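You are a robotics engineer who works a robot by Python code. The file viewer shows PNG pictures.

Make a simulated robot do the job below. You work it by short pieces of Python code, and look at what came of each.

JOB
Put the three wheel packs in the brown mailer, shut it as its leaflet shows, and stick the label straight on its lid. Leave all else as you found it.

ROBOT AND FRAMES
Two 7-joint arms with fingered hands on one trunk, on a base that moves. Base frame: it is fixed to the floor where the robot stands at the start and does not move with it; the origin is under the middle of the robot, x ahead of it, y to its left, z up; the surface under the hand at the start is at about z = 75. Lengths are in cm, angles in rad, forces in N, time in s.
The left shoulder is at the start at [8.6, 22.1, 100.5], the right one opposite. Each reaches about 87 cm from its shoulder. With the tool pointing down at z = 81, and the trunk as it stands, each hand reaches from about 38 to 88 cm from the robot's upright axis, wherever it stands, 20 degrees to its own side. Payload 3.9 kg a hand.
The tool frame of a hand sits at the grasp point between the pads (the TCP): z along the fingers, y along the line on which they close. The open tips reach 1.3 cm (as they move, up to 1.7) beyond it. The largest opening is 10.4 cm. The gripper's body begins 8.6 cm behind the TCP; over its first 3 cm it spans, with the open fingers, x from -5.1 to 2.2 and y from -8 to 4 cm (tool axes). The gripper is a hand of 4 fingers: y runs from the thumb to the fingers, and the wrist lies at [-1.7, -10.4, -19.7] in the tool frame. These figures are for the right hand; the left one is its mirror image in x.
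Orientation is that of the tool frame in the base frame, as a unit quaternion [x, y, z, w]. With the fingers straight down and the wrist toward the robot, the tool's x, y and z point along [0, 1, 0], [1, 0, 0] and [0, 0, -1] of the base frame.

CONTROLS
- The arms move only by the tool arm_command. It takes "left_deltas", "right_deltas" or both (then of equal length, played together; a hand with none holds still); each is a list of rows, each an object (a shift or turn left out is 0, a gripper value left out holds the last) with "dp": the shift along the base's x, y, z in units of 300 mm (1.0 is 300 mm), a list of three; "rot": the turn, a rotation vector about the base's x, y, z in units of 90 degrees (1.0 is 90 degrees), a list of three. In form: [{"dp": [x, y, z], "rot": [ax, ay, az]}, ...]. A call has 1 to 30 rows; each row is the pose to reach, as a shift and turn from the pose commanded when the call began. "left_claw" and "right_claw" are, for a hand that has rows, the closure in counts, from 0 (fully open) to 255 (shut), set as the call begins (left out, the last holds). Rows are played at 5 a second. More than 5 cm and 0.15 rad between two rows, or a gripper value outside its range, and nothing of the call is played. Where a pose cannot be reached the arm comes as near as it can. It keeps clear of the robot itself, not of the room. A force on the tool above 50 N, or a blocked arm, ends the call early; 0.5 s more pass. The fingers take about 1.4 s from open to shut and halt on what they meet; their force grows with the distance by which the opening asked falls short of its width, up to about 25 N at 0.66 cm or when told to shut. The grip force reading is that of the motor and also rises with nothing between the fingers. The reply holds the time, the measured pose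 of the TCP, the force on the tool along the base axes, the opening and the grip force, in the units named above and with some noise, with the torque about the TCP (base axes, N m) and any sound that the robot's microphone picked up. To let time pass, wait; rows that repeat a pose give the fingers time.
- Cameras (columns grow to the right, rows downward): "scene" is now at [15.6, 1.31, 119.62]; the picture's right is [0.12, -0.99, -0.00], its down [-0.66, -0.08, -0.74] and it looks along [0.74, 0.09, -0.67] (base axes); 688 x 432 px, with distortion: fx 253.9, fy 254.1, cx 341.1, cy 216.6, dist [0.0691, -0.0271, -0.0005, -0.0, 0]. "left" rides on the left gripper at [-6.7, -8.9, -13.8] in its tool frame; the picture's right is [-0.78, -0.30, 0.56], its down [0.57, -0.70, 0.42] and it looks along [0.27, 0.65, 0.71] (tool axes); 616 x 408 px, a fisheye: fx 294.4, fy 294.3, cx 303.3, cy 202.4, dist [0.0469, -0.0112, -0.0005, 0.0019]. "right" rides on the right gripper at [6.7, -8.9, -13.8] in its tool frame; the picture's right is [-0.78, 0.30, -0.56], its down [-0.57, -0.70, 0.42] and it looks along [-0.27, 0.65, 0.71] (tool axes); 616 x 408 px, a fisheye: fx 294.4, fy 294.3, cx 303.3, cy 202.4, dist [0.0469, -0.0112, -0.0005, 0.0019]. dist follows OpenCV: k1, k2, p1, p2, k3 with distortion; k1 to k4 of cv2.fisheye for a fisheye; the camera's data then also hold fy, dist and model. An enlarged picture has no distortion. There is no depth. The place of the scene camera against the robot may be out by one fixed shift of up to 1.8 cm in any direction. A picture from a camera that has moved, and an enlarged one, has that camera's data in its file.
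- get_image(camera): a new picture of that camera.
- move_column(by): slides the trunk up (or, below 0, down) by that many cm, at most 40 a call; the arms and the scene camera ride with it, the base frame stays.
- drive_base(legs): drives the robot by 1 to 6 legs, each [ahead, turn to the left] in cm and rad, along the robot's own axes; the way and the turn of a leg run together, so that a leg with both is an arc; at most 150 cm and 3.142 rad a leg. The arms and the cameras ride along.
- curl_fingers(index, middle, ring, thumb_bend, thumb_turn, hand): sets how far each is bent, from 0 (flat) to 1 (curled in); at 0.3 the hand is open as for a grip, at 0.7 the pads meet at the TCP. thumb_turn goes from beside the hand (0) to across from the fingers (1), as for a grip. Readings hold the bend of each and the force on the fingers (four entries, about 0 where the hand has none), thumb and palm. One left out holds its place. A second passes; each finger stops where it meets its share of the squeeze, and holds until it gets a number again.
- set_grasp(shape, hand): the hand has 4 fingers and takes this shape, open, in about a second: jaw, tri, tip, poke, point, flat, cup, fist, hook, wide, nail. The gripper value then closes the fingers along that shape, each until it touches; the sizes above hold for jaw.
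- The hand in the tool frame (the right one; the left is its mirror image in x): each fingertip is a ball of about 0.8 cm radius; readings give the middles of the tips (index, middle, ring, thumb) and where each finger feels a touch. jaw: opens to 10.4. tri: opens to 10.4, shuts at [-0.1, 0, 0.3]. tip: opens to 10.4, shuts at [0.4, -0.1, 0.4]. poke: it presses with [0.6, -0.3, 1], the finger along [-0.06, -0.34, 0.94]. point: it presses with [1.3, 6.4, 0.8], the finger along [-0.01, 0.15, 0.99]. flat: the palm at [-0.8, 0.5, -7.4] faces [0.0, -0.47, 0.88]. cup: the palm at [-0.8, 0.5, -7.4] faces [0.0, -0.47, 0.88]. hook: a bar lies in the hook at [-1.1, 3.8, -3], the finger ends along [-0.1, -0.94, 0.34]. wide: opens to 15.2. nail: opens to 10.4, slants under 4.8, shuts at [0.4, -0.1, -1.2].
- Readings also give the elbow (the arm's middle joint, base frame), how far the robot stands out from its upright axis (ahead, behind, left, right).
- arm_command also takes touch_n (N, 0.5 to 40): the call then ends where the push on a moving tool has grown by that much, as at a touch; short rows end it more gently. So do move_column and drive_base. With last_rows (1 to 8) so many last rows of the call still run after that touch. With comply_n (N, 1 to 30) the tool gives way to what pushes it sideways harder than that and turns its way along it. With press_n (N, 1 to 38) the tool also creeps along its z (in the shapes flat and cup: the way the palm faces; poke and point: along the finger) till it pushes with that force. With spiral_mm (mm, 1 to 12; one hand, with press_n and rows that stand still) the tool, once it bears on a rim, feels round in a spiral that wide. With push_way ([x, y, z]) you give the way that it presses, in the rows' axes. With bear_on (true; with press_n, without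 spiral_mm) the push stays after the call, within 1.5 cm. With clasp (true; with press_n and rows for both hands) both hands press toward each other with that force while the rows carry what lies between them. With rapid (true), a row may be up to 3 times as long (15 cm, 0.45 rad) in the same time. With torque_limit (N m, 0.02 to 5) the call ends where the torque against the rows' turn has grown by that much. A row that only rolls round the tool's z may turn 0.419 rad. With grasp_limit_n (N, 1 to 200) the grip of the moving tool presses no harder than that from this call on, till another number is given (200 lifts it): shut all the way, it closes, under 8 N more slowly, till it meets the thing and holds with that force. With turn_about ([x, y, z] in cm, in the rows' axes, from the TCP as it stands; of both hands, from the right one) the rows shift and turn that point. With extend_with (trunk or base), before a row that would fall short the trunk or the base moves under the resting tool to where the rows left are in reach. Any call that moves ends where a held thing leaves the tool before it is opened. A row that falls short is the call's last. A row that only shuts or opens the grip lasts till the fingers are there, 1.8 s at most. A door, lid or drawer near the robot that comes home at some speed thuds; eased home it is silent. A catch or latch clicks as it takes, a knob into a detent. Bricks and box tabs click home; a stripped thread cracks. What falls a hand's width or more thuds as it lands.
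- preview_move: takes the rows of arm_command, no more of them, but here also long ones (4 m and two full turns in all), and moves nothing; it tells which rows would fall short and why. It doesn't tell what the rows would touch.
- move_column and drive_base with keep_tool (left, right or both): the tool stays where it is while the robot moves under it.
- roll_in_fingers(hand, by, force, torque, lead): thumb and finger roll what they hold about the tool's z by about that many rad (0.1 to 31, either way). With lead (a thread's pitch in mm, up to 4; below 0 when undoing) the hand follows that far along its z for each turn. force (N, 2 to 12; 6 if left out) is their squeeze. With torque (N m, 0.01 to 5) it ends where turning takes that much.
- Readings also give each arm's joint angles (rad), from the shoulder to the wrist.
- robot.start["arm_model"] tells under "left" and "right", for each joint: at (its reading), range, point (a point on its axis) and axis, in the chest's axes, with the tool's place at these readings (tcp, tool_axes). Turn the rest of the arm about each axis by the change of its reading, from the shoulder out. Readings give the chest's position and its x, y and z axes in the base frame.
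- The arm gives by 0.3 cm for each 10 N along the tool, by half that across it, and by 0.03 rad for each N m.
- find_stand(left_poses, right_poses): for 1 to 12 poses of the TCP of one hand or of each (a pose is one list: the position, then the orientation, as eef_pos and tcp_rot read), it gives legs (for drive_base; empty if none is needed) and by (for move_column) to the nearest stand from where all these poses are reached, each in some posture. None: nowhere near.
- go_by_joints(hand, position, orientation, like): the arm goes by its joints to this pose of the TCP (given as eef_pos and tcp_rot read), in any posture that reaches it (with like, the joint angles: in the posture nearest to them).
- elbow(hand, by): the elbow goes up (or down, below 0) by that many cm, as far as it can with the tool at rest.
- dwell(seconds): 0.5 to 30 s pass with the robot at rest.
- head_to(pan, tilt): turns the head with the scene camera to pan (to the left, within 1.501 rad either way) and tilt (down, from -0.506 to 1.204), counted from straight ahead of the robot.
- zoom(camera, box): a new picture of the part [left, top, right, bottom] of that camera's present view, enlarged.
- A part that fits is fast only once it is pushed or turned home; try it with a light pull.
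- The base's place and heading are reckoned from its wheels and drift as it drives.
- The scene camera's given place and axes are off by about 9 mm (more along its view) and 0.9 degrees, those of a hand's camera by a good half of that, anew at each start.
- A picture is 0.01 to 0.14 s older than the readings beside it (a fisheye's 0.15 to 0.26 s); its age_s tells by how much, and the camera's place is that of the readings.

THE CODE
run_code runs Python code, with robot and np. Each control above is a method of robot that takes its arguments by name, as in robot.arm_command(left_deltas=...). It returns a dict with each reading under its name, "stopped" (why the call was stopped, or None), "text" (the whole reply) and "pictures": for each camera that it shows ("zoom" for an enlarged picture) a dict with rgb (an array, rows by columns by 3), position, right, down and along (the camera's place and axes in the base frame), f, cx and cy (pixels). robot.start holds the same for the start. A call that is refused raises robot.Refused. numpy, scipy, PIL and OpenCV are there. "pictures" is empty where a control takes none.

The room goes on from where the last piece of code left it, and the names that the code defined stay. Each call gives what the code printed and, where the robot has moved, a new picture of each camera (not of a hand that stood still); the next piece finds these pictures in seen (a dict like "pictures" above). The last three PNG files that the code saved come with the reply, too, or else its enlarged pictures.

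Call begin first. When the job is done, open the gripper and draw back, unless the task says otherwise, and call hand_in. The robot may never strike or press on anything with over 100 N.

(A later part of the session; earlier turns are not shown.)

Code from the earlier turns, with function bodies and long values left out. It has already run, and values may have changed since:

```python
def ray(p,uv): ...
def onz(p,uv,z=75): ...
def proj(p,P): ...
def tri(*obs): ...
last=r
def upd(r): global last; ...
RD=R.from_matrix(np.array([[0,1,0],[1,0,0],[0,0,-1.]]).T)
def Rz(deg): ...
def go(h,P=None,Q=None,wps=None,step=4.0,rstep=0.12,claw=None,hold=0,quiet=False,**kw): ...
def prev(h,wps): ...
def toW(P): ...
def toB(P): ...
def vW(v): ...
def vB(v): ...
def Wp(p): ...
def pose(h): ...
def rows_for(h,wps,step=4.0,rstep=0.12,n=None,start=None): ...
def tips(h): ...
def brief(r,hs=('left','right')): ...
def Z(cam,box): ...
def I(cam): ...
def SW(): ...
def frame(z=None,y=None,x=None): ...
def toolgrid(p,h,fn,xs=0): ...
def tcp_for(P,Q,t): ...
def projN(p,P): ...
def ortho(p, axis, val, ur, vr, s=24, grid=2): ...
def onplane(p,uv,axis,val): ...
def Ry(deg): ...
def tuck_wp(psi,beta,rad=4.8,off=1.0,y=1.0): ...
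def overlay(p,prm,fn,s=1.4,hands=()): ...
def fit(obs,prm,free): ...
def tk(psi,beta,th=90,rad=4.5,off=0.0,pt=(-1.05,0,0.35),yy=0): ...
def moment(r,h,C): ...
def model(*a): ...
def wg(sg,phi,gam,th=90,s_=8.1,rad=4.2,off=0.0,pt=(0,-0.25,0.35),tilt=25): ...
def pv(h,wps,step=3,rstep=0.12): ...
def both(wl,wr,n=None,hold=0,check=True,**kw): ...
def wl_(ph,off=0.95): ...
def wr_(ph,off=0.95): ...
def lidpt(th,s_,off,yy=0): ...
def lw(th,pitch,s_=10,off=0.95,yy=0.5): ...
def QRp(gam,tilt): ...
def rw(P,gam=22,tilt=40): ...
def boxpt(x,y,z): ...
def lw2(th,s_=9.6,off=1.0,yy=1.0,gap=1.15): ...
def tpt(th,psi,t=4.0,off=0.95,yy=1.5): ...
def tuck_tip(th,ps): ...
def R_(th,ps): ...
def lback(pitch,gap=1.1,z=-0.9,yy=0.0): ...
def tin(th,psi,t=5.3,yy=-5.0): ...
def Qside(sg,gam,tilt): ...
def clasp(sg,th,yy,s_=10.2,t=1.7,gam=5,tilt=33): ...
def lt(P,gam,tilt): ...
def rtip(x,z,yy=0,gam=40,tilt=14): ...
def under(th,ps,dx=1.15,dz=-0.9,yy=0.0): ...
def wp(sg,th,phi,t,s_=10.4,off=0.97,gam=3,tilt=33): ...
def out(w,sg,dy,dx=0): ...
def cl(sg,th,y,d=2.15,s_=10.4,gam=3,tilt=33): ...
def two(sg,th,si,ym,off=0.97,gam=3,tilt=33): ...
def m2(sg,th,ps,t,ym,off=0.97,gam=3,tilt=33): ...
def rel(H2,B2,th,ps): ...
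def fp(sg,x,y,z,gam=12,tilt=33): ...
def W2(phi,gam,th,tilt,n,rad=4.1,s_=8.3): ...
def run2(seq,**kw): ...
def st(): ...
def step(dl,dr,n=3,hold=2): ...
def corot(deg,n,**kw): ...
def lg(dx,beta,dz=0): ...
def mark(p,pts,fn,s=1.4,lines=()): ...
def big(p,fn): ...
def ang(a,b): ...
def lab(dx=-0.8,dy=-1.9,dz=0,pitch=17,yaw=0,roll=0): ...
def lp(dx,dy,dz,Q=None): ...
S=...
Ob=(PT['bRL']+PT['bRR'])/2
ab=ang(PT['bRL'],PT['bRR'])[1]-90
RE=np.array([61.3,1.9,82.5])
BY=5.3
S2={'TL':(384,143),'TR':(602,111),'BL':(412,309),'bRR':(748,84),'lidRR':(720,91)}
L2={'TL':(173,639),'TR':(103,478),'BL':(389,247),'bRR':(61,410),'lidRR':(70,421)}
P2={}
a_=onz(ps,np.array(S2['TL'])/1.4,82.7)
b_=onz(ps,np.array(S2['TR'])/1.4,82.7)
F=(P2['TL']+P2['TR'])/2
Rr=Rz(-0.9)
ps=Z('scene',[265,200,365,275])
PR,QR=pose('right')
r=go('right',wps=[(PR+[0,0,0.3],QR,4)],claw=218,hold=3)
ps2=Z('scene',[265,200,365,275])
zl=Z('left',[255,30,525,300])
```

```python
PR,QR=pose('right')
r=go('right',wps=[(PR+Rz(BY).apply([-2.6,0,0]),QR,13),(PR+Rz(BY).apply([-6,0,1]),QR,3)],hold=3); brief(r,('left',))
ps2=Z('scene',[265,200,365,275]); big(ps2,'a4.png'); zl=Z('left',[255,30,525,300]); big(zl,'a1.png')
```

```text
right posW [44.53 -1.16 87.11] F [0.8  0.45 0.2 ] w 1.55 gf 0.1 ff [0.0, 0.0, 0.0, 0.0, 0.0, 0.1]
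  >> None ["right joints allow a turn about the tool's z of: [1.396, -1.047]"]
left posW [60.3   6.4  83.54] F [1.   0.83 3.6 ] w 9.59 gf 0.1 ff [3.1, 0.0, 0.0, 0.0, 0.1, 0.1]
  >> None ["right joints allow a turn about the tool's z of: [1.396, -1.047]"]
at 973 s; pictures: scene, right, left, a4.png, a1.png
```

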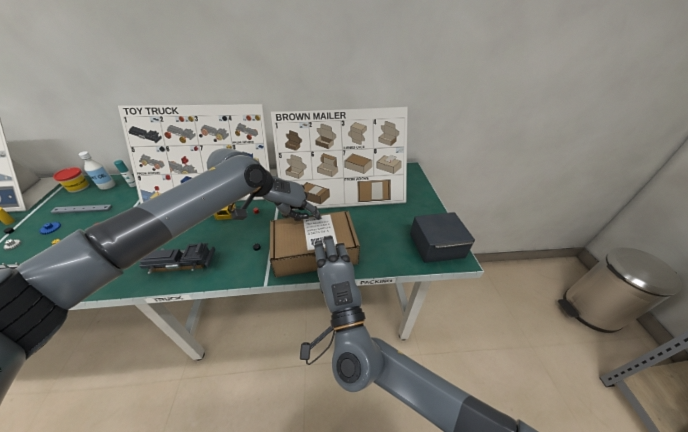

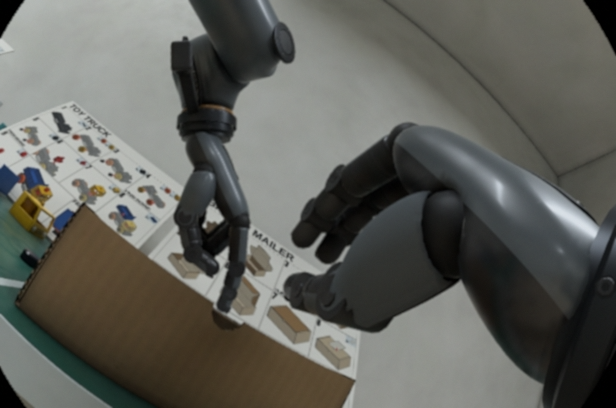

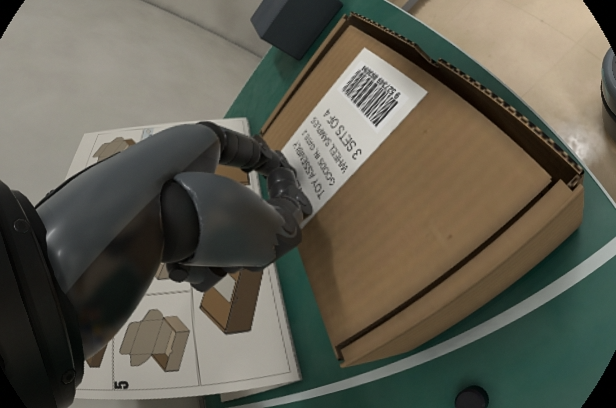

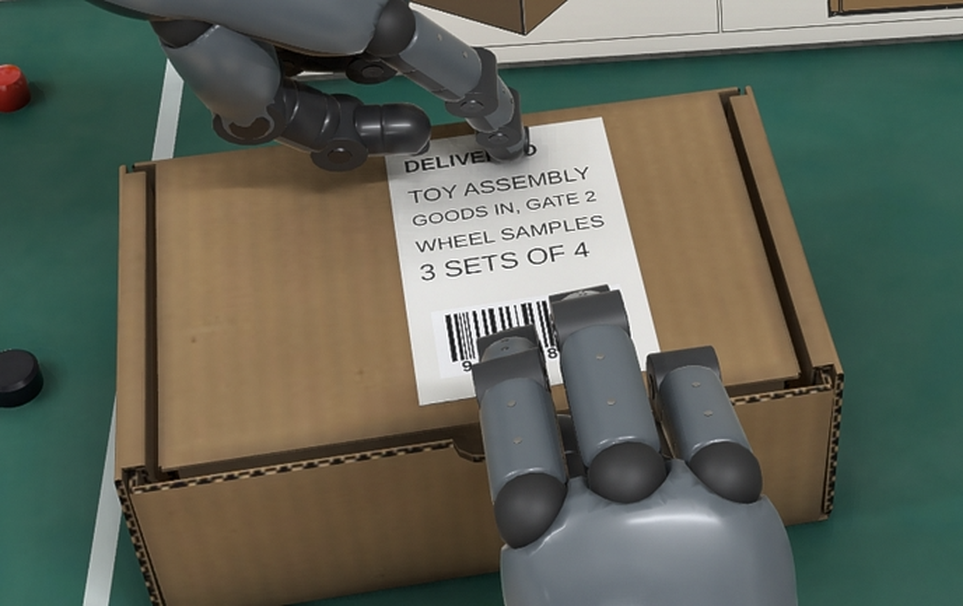

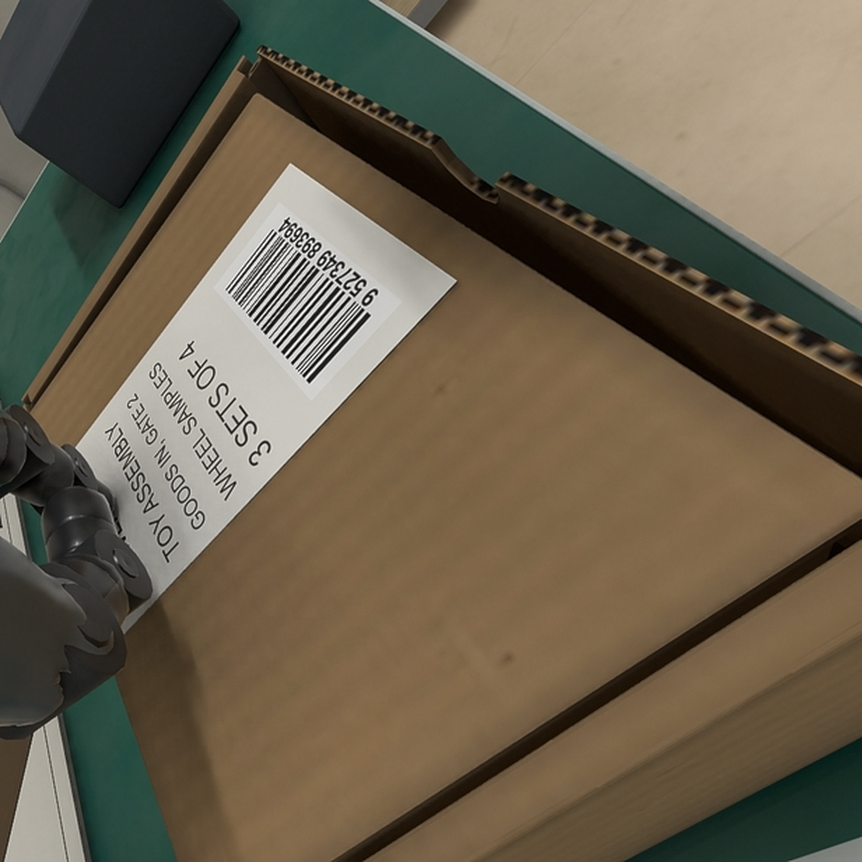

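```python
PR,QR=pose('right')
w=[(PR+[-3,-17,2],QR)]
if pv('right',w): r=go('right',wps=w,step=3,quiet=True)
PL,QL=pose('left')
r=go('left',wps=[(PL+[0,0,1],QL,3),(PL+[-1,3,5],QL,3)],hold=1)
ps2=Z('scene',[265,200,365,275]); big(ps2,'a4.png')
ortho(ps2,'z',82.6,(16,-12),(65,44),s=34,grid=0).save('o1.png')
zl=Z('left',[275,30,545,300]); big(zl,'a1.png')
```

```text
6 every row is in reach
left posW [59.23  9.36 88.26] F [0.1  0.03 0.9 ] w 0.01 gf 0.1 ff [0.1, 0.1, 0.0, 0.1, 0.1, 0.1]
  >> None ["left joints allow a turn about the tool's z of: [2.443, -3.316]"]
at 977 s; pictures: scene, right, left, a4.png, o1.png, a1.png
```

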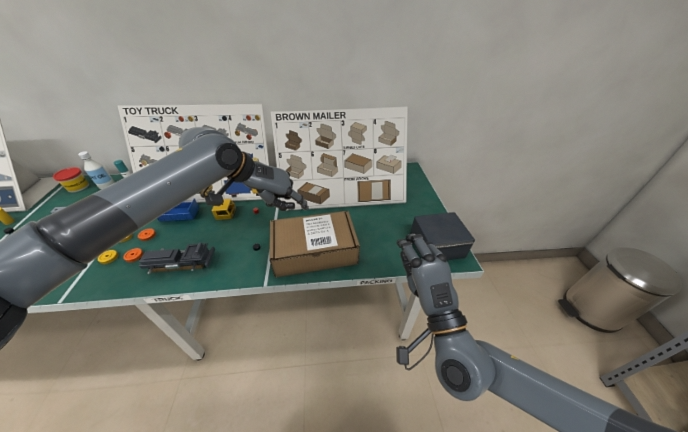

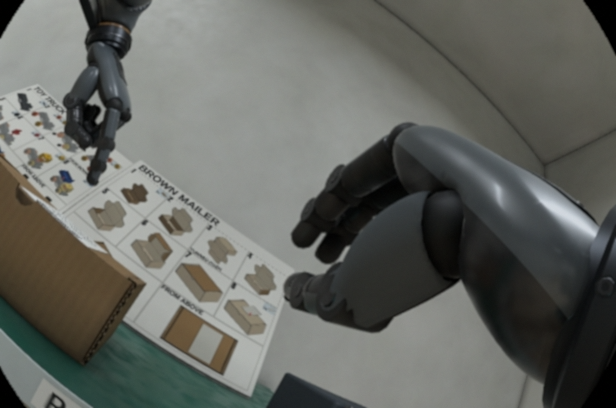

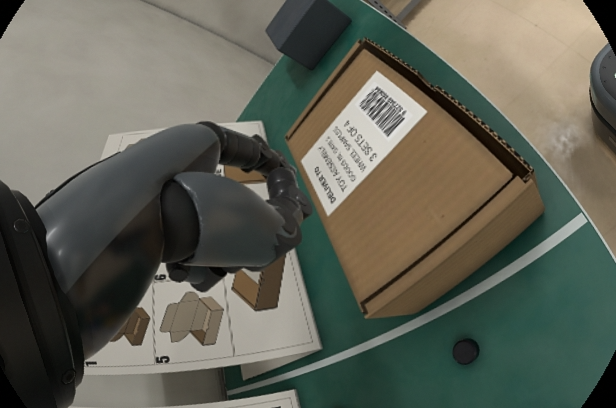

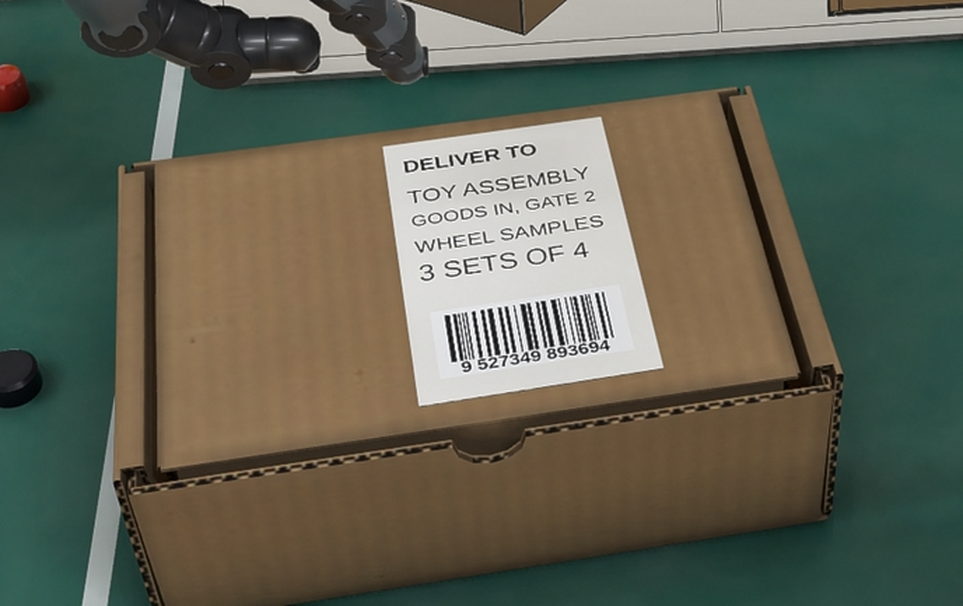

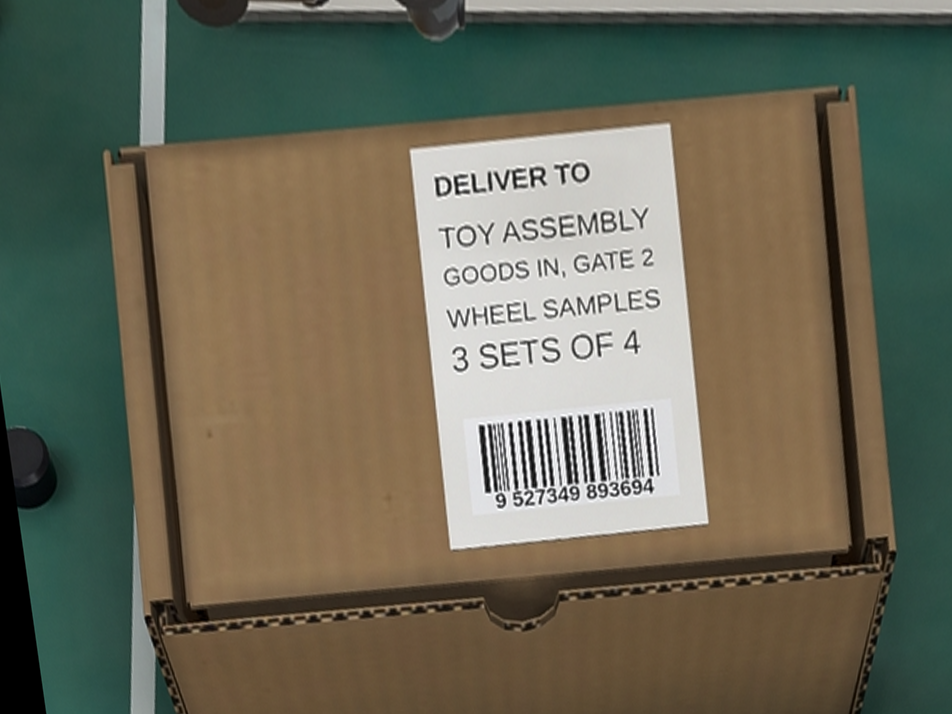

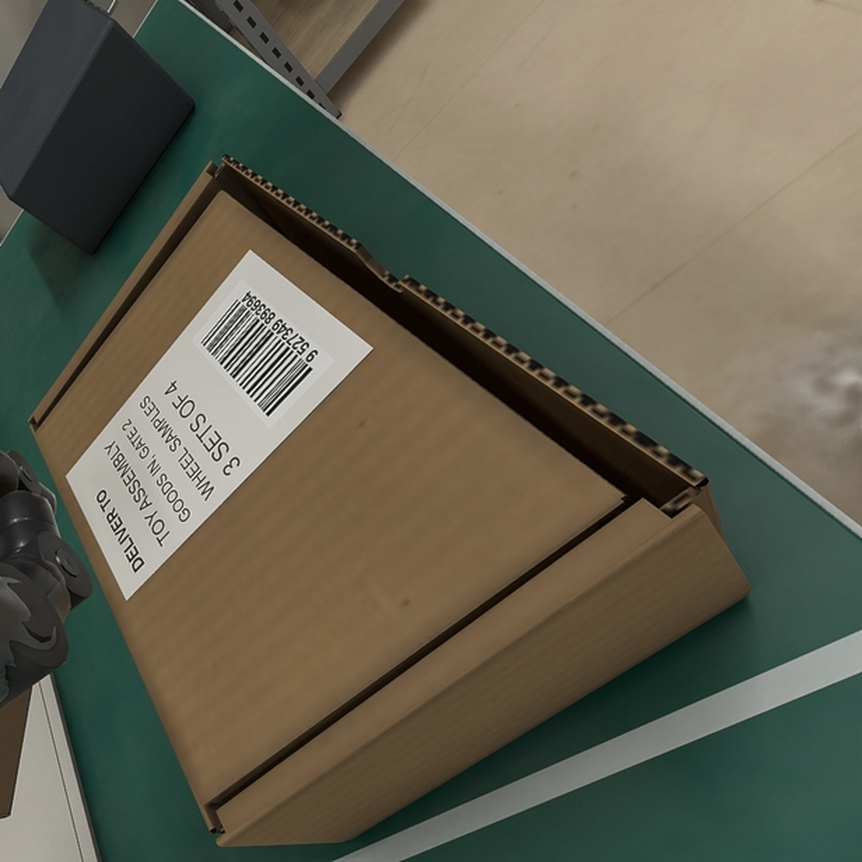

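```python
def press(dx,dy,n=6,hold=6):
    z0=0.75+0.035*dx
    r=go('left',wps=[lp(dx,dy,z0+1.6),(*lp(dx,dy,z0+0.45),2)],step=2.5,quiet=True)
    r=upd(robot.arm_command(left_deltas=[{'dp':[0,0,0]}]*hold,press_n=n,push_way=[0,0,-1]))
    extra=[l for l in r['text'].split('\n') if not l.startswith(('left','right','trunk travel','robot x','stands out','chest','head pan','t:'))]
    print((dx,dy),Rz(-BY).apply(tips('left')[0]-RE).round(2),r['left_finger forces'],vW(r['left_wrist_force']).round(1),r['stopped'],extra)
    PL,QL=pose('left'); go('left',wps=[(PL+[0,0,1.8],QL,3)],quiet=True)
press(-6.5,-1.8,7,10)
for dx,dy in [(-2.3,0.6),(-2.3,-4.2),(-6.5,-4.4),(-10.8,-4.2),(-10.8,0.6),(-6.5,0.8)]: press(dx,dy,5.5,8)
PL,QL=pose('left'); r=go('left',wps=[lp(-2.5,2,5.5)],hold=1,quiet=True)
ps2=Z('scene',[265,200,365,275]); ortho(ps2,'z',82.6,(16,-12),(65,44),s=34,grid=0).save('o1.png')
zl=Z('left',[275,30,545,300]); big(zl,'a1.png')
```

```text
(-6.5, -1.8) [-6.53 -1.53  0.65] [5.9, 0.0, 0.1, 0.0, 0.0, 0.0] [-0.2  1.6  5.6] None []
(-2.3, 0.6) [-2.28  1.11  0.74] [5.6, 0.0, 0.0, 0.0, 0.0, 0.1] [0.1 1.7 5.5] None []
(-2.3, -4.2) [-2.16 -4.03  0.74] [4.8, 0.0, 0.1, 0.0, 0.0, 0.1] [-0.2  1.2  5.4] None []
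(-6.5, -4.4) [-6.51 -4.12  0.63] [5.4, 0.0, 0.1, 0.0, 0.1, 0.0] [-0.4  2.3  5.6] None []
(-10.8, -4.2) [-10.76  -3.98   0.31] [5.3, 0.1, 0.0, 0.0, 0.1, 0.0] [0.5 2.1 4.5] None []
(-10.8, 0.6) [-10.77   1.09   0.36] [5.1, 0.0, 0.0, 0.0, 0.1, 0.0] [-0.4  2.5  5.6] None []
(-6.5, 0.8) [-6.41  1.2   0.62] [5.1, 0.0, 0.0, 0.0, 0.0, 0.0] [0.1 2.7 5.1] None []
at 1007 s; pictures: scene, left, o1.png, a1.png
```

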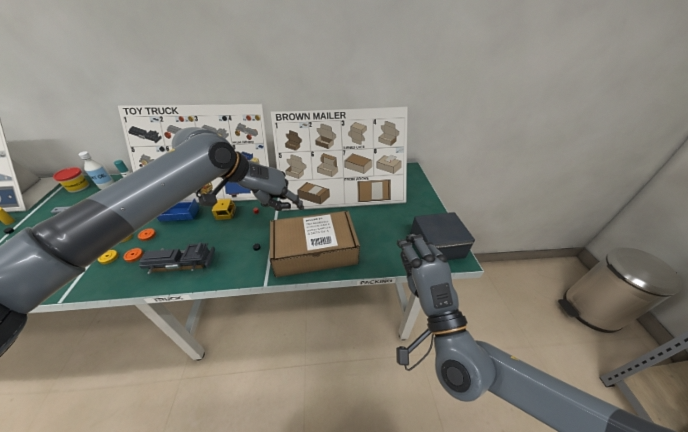

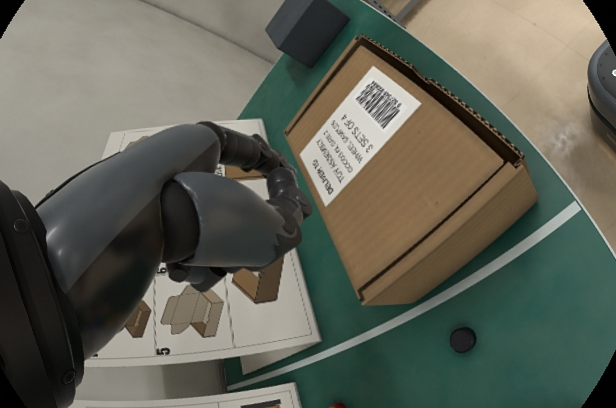

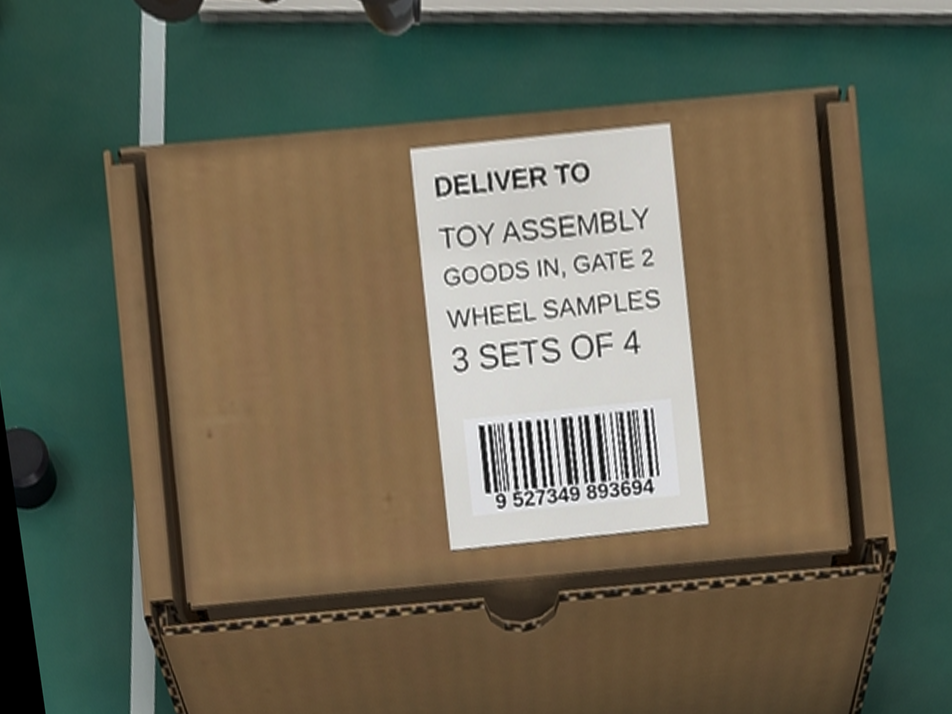

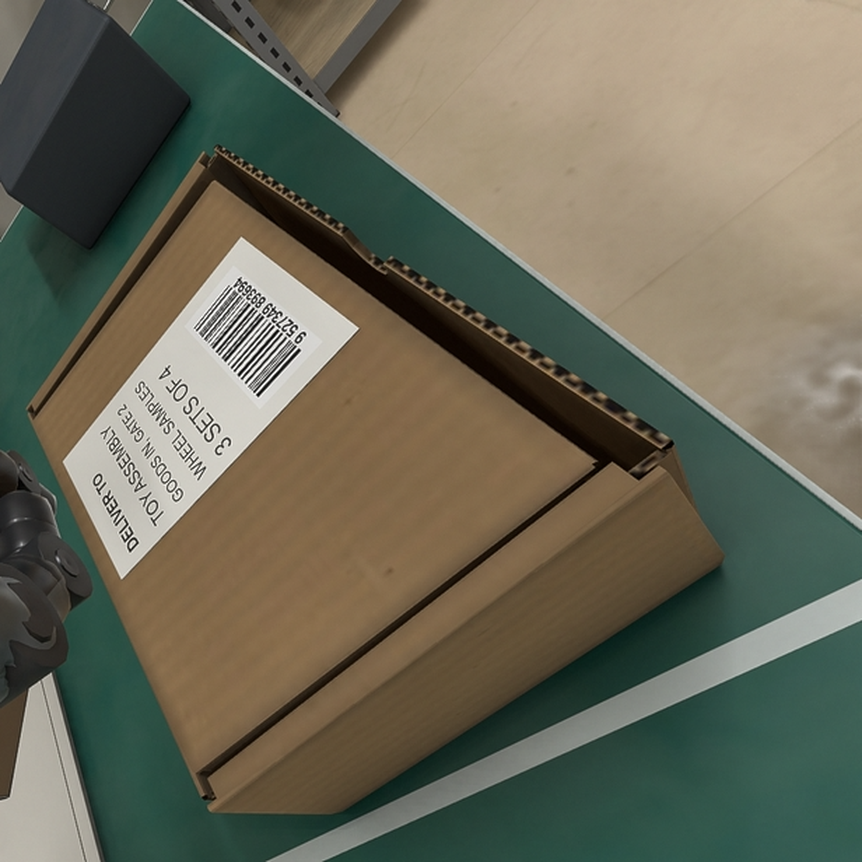

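```python
r=upd(robot.set_grasp(shape='point',hand='right')); tR=np.array(last['right_fingertips'][0])
QP2=Rz(BY)*Ry(-25)*Rz(90)*RD
def rp(dx,dy,dz): return (tcp_for(RE+Rz(BY).apply([dx,dy,dz]),QP2,tR),QP2)
PR,QR=pose('right')
w=[(PR+[0,0,6],QR),rp(-8,-13,7),rp(-6.7,-10.4,2.6)]
print(w[-1][0])
if pv('right',w+[rp(-6.7,-10.4,0.8)],rstep=0.13): r=go('right',wps=w,step=3,rstep=0.13,hold=1)
ps2=Z('scene',[265,190,385,280]); mark(ps2,[tips('right')[0],tips('left')[0],RE+Rz(BY).apply([-6.7,-10.4,0.1])],'a4.png')
```

```text
[ 57.47 -15.52  85.51]
19 right hand would fall short: row 11, 12, 13, 14, 15, 16, 17, 18, 19 (row 11: joint 3, 7 at its end (1 is at the shoulder); short by 1.1 cm and 0.122 rad; another posture of the arm reaches the last pose; with extend_with the robot looks for a place from which the rows are in reach)
at 1008 s; pictures: scene, right, a4.png
```

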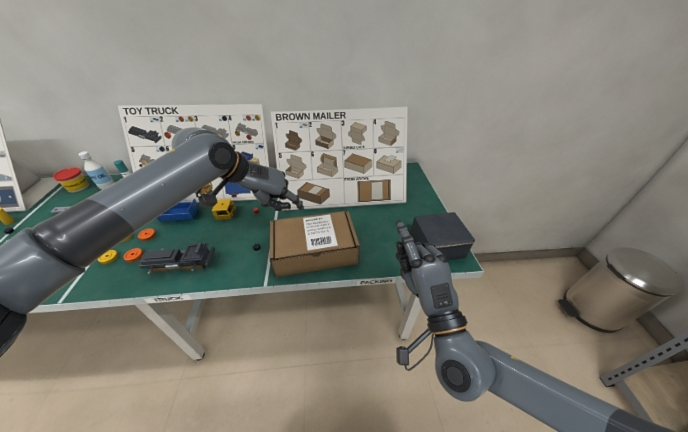

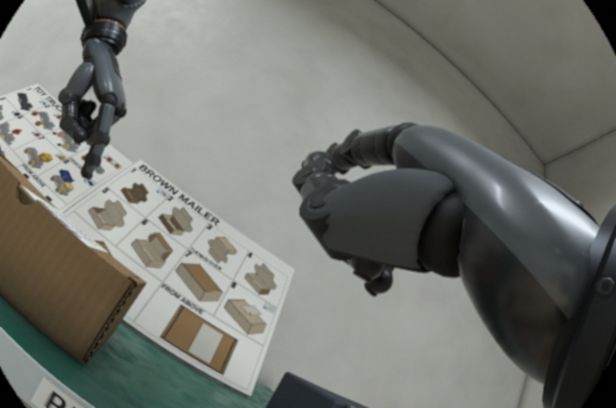

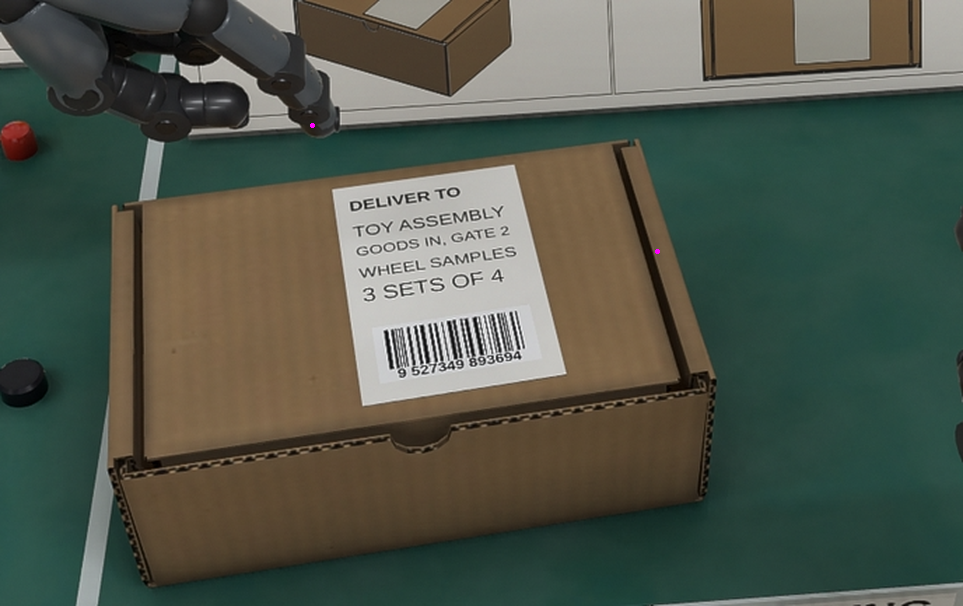

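```python
QP2=Rz(BY)*Qside(-1,20,48)
w=[(PR+[0,0,3],QR),rp(-9,-14,7),rp(-6.7,-10.4,2.4)]
ok=pv('right',w+[rp(-6.7,-10.4,0.8)],rstep=0.13)
if ok: r=go('right',wps=w,step=3,rstep=0.13,hold=1)
ps2=Z('scene',[265,190,385,280]); mark(ps2,[tips('right')[0],tips('left')[0],RE+Rz(BY).apply([-6.7,-10.4,0.1])],'a4.png'); print(Rz(-BY).apply(tips('right')-RE).round(2))
```

```text
17 every row is in reach
right posW [48.92 -8.22 83.89] F [-0.42 -0.34  0.2 ] w 9.6 gf 0.0 ff [0.1, 0.1, 0.1, 0.0, 0.1, 0.1]
  >> None ["right joints allow a turn about the tool's z of: [1.92, -6.283]"]
[[ -7.01 -10.13   2.24]
 [-15.48 -12.96   4.87]
 [-16.42 -14.6    4.  ]
 [-10.61 -10.19   4.59]]
at 1012 s; pictures: scene, right, a4.png
```

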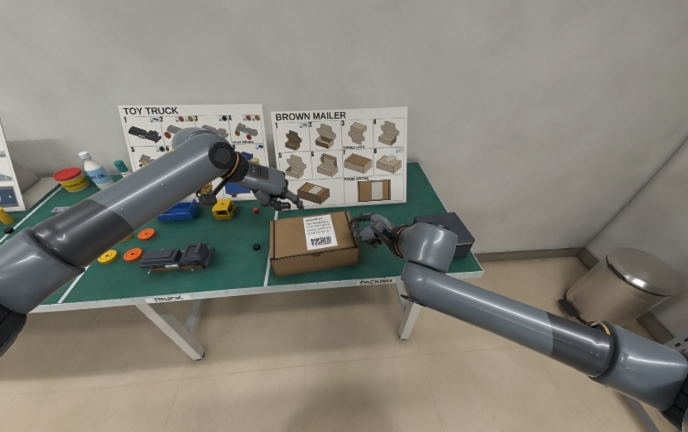

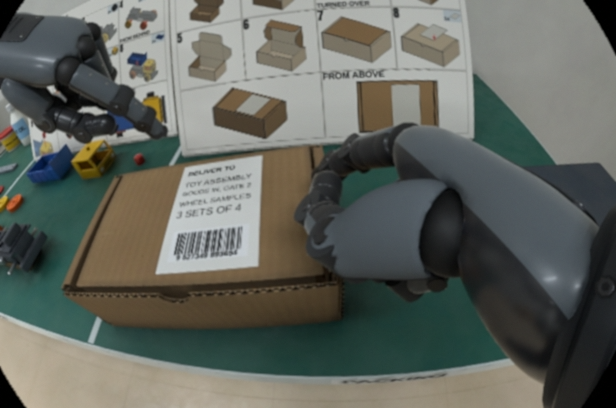

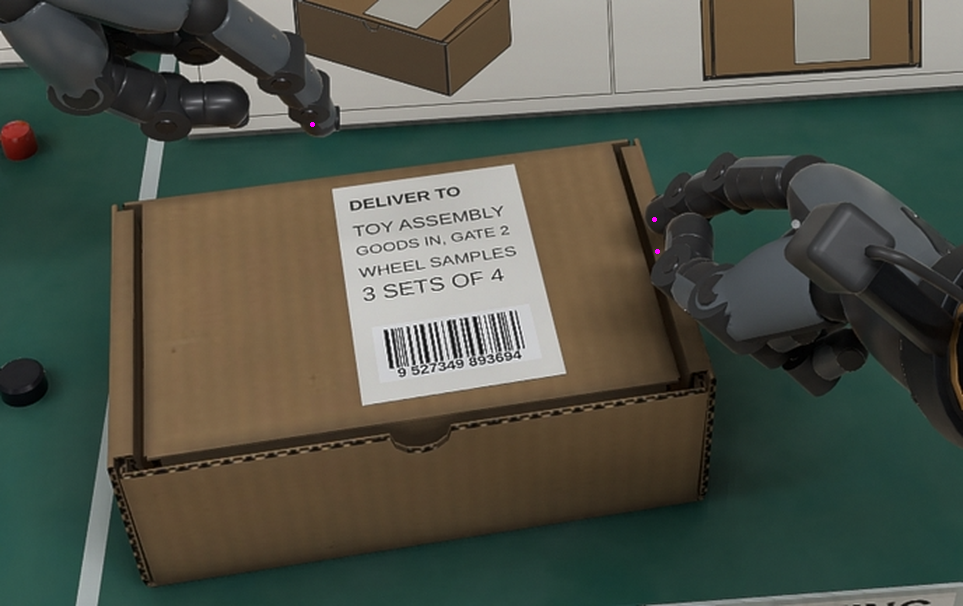

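```python
import inspect
print(pose('left'), pose('right'))
p=Z('scene',[265,200,365,275])
ortho(p,'z',82.6,(16,-12),(65,44),s=34,grid=0)
```

```text
(array([59.27, 10.5 , 88.27]), Rotation.from_matrix(array([[ 0.95,  0.09,  0.31],
                            [ 0.09, -1.  ,  0.03],
                            [ 0.31,  0.  , -0.95]]))) (array([48.92, -8.22, 83.89]), Rotation.from_matrix(array([[ 0.18,  0.97,  0.17],
                            [ 0.72, -0.25,  0.65],
                            [ 0.67,  0.  , -0.74]])))
at 1012 s; pictures: 1027_zoom.png
```

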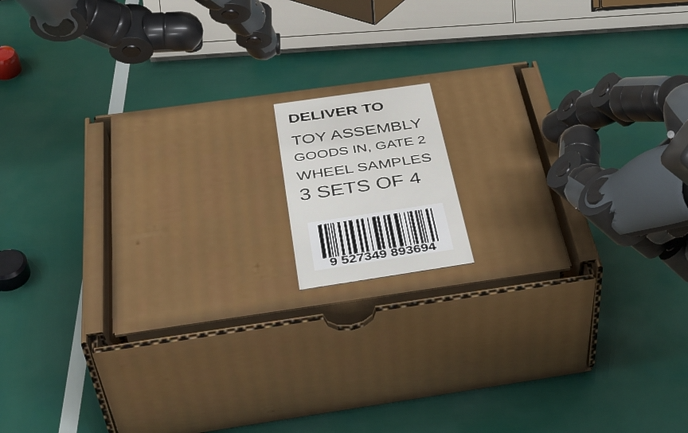

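```python
o0=ortho(p,'z',82.6,(16,-12),(65,44),s=34,grid=0)
print(type(o0))
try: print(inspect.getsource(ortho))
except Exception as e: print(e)
r=go('right',wps=[(*rp(-6.7,-10.4,1.3),2)],quiet=True)
r=upd(robot.arm_command(right_deltas=[{'dp':[0,0,0]}]*8,press_n=9,push_way=[0,0,-1],bear_on=True))
print(r['text'])
print(Rz(-BY).apply(tips('right')[0]-RE).round(2))
```

```text
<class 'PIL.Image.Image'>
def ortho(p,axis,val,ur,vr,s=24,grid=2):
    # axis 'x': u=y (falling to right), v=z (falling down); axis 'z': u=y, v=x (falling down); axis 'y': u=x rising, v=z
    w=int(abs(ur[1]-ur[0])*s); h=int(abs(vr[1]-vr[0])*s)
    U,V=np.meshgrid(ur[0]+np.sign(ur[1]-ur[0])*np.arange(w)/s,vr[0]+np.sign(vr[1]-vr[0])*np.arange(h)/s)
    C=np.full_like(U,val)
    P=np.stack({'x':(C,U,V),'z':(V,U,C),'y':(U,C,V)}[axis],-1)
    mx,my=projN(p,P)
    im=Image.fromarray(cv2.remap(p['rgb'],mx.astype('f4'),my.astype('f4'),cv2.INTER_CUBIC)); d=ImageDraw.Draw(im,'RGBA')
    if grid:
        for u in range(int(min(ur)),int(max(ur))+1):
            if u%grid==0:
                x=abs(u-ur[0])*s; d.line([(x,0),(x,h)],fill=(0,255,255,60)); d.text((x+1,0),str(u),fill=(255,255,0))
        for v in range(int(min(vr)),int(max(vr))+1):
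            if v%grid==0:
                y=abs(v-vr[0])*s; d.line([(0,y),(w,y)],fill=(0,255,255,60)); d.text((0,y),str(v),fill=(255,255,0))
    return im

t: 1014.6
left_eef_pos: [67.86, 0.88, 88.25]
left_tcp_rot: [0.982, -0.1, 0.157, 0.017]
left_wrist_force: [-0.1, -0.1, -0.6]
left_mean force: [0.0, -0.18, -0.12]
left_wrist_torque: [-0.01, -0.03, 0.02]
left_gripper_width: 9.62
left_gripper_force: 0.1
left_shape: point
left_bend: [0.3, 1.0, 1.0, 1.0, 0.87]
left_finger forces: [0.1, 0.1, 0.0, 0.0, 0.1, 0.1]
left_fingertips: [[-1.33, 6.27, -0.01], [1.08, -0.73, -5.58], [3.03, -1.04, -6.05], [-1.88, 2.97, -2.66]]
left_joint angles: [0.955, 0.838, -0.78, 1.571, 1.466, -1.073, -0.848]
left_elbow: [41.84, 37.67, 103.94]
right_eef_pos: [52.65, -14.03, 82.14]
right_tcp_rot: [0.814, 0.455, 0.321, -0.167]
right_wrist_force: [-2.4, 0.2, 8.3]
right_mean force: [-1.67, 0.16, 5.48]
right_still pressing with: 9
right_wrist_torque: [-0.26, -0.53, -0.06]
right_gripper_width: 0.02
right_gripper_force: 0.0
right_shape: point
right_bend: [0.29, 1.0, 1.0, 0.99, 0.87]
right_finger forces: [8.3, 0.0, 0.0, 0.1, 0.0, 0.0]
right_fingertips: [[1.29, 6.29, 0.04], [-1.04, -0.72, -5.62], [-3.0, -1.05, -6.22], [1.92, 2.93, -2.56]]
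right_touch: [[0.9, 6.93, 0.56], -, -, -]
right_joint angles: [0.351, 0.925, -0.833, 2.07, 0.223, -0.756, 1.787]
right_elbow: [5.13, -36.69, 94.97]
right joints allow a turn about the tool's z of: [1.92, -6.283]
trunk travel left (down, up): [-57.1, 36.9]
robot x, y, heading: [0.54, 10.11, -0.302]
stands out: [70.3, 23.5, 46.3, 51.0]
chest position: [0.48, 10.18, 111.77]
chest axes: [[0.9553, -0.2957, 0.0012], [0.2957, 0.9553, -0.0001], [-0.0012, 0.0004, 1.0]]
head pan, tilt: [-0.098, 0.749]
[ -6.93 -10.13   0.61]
at 1015 s; pictures: scene, right
```

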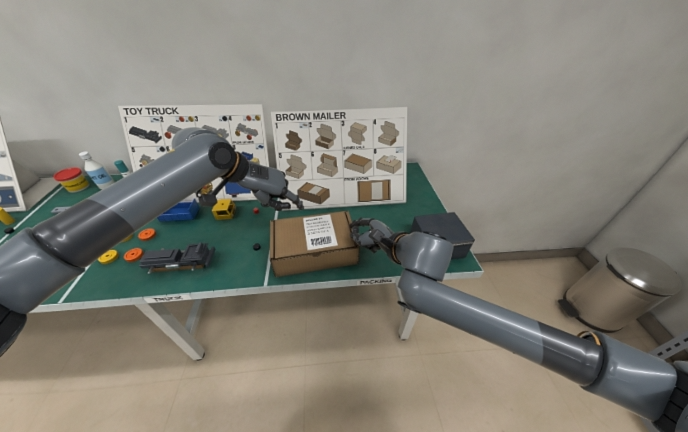

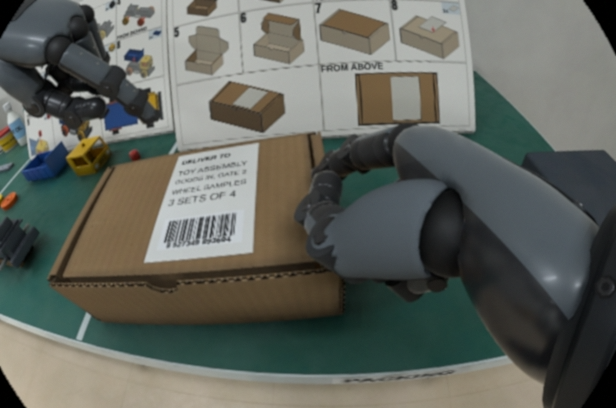

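```python
def oo(fn=None):
    p=Z('scene',[265,200,365,275])
    im=ortho(p,'z',82.6,(16,-12),(65,44),s=34,grid=0)
    if fn: im.save(fn)
    return im
a0=oo('a0.png')
def rub(dx0,dy0,dx1,dy1,n=4,step=0.6,lift=1.8):
    z0=0.75+0.035*dx0
    go('left',wps=[lp(dx0,dy0,z0+1.6),(*lp(dx0,dy0,z0+0.45),2)],step=2.5,quiet=True)
    d=Rz(BY).apply([dx1-dx0,dy1-dy0,0]); k=max(1,int(np.ceil(np.linalg.norm(d)/step)))
    dB=vB(d)/30
    rows=[{'dp':[0,0,0]}]*5+[{'dp':list(dB*(i+1)/k)} for i in range(k)]
    r=upd(robot.arm_command(left_deltas=rows,press_n=n,push_way=[0,0,-1]))
    extra=[l for l in r['text'].split('\n') if not l.startswith(('left','right','trunk travel','robot x','stands out','chest','head pan','t:'))]
    print(Rz(-BY).apply(tips('left')[0]-RE).round(2),r['left_finger forces'],vW(r['left_wrist_force']).round(1),vW(r['right_wrist_force']).round(1),r['stopped'],extra)
    PL,QL=pose('left'); go('left',wps=[(PL+[0,0,lift],QL,3)],quiet=True)
rub(-5,-1.8,-5.6,-1.8,n=4,step=0.2)
go('left',wps=[lp(-2.5,2,5.5)],quiet=True)
a1=oo('a1.png')
```

```text
[-5.35 -1.55  0.42] [3.1, 0.0, 0.0, 0.0, 0.0, 0.0] [1.5 0.8 3.3] [ 0.1 -0.1  9.1] None []
at 1021 s; pictures: scene, a0.png, a1.png
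```

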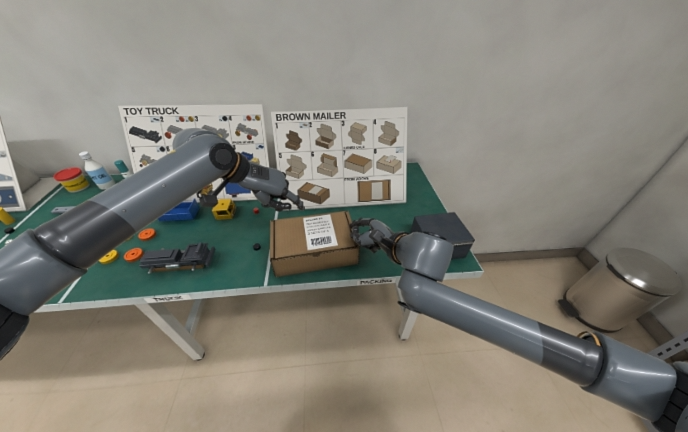

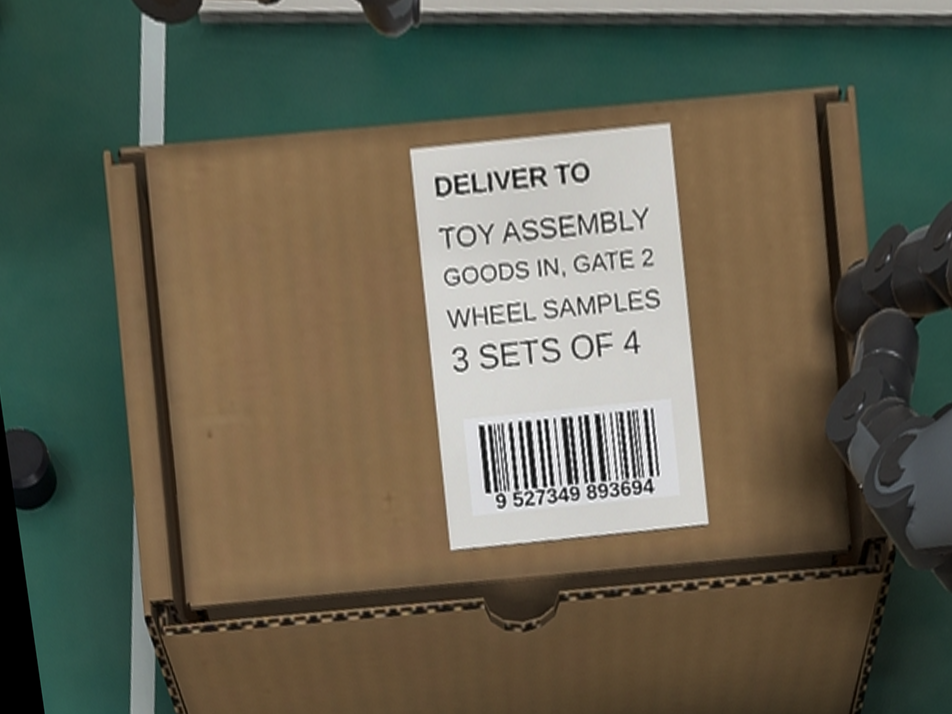

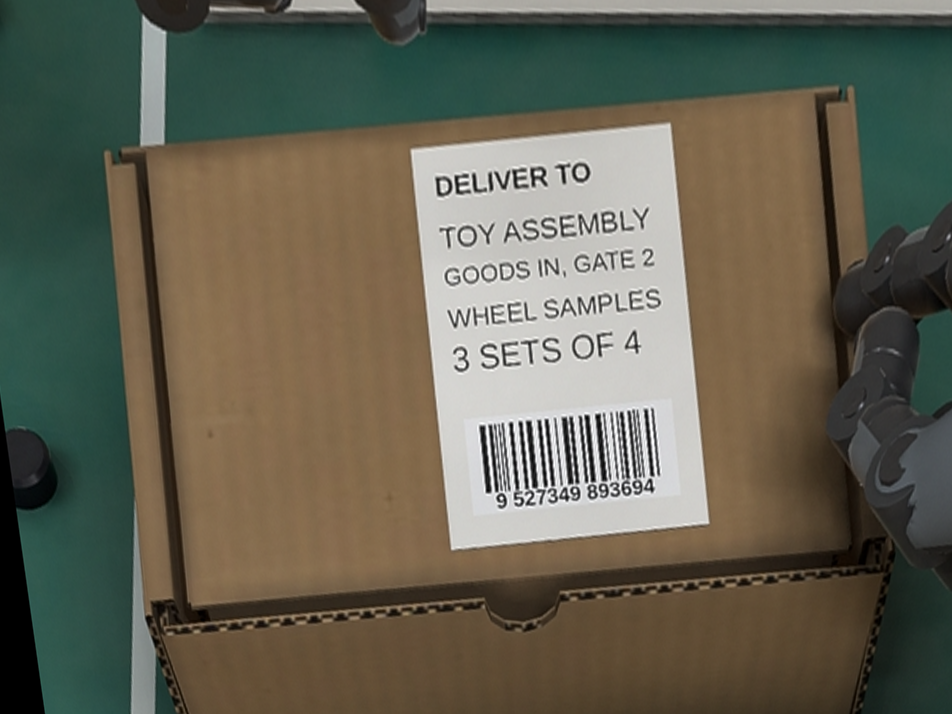

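```python
rub(-2.4,-1.8,-10.8,-1.8,n=4,step=0.5)
go('left',wps=[lp(-2.5,2,5.5)],quiet=True)
a2=oo('a2.png')
```

```text
[-10.52  -1.29   0.55] [2.7, 0.0, 0.0, 0.1, 0.0, 0.1] [1.  0.5 3.8] [ 0.8 -0.2  9. ] None []
at 1029 s; pictures: scene, right, left, a2.png
```

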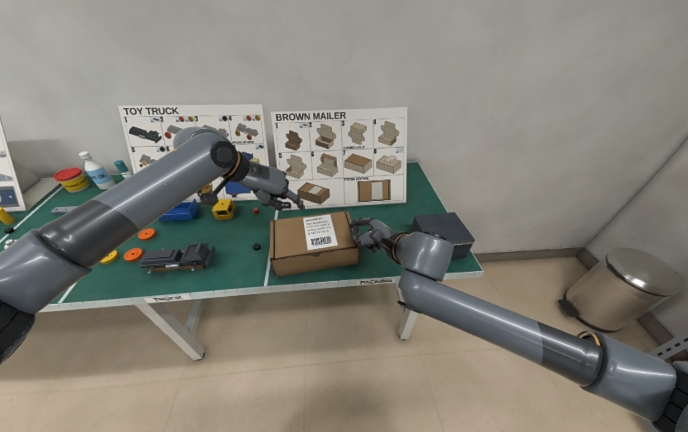

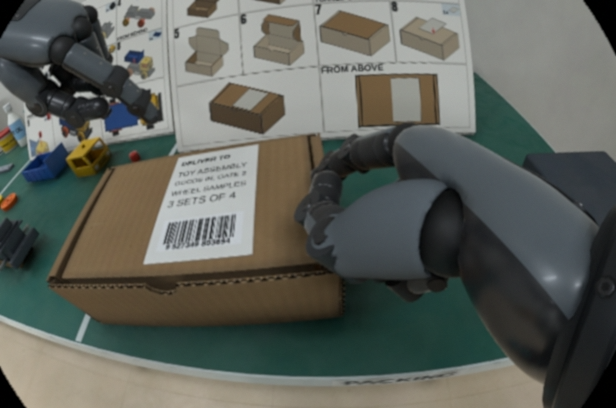

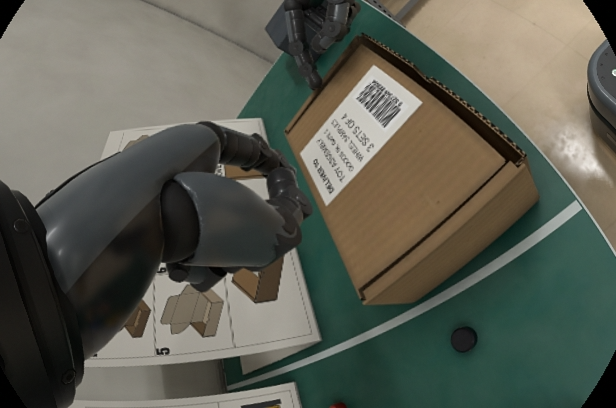

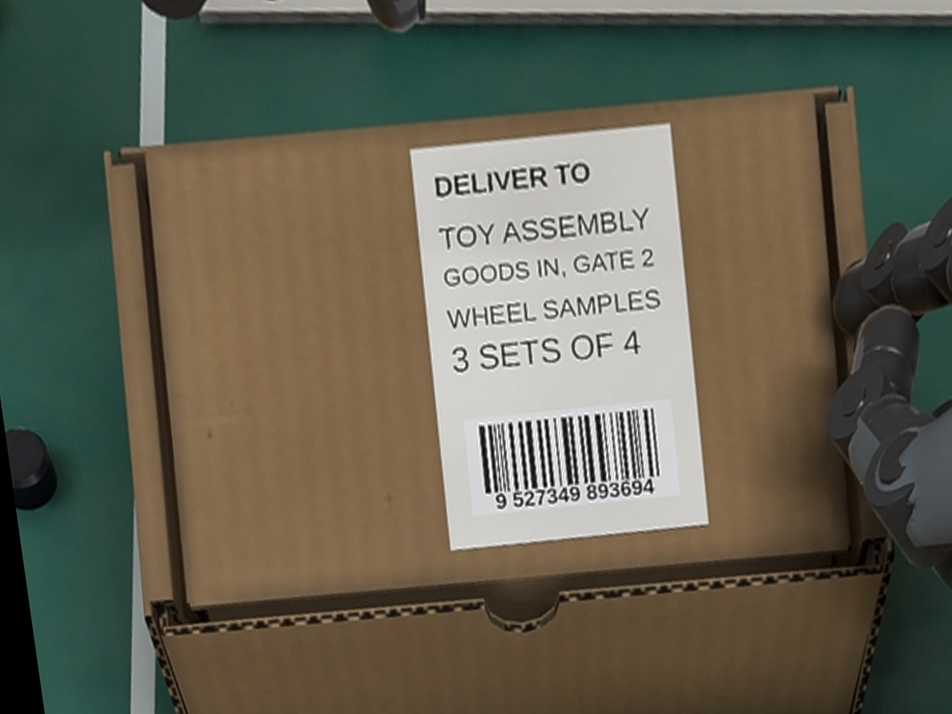

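```python
rub(-2.2,0.6,-11.2,0.6,n=5,step=0.5)
go('left',wps=[lp(-2.5,-2,3.5)],quiet=True)
rub(-2.2,-4.5,-11.2,-4.5,n=5,step=0.5)
go('left',wps=[lp(-6.5,-1.8,3.0)],quiet=True)
press(-6.5,-1.8,9,10)
go('left',wps=[lp(-2.5,2,5.5)],quiet=True)
a3=oo('a3.png')
```

```text
[-10.99   0.99   0.43] [4.2, 0.0, 0.0, 0.1, 0.0, 0.0] [0.4 0.2 4.3] [ 0.3 -1.2  9.3] None []
[-10.98  -4.07   0.52] [5.0, 0.1, 0.0, 0.1, 0.0, 0.0] [ 1.5 -0.5  4.3] [-1.   0.1  8.9] None []
(-6.5, -1.8) [-6.39 -1.61  0.7 ] [10.0, 0.0, 0.2, 0.0, 0.0, 0.0] [-1.5  3.3  9.6] None []
at 1052 s; pictures: scene, a3.png
```

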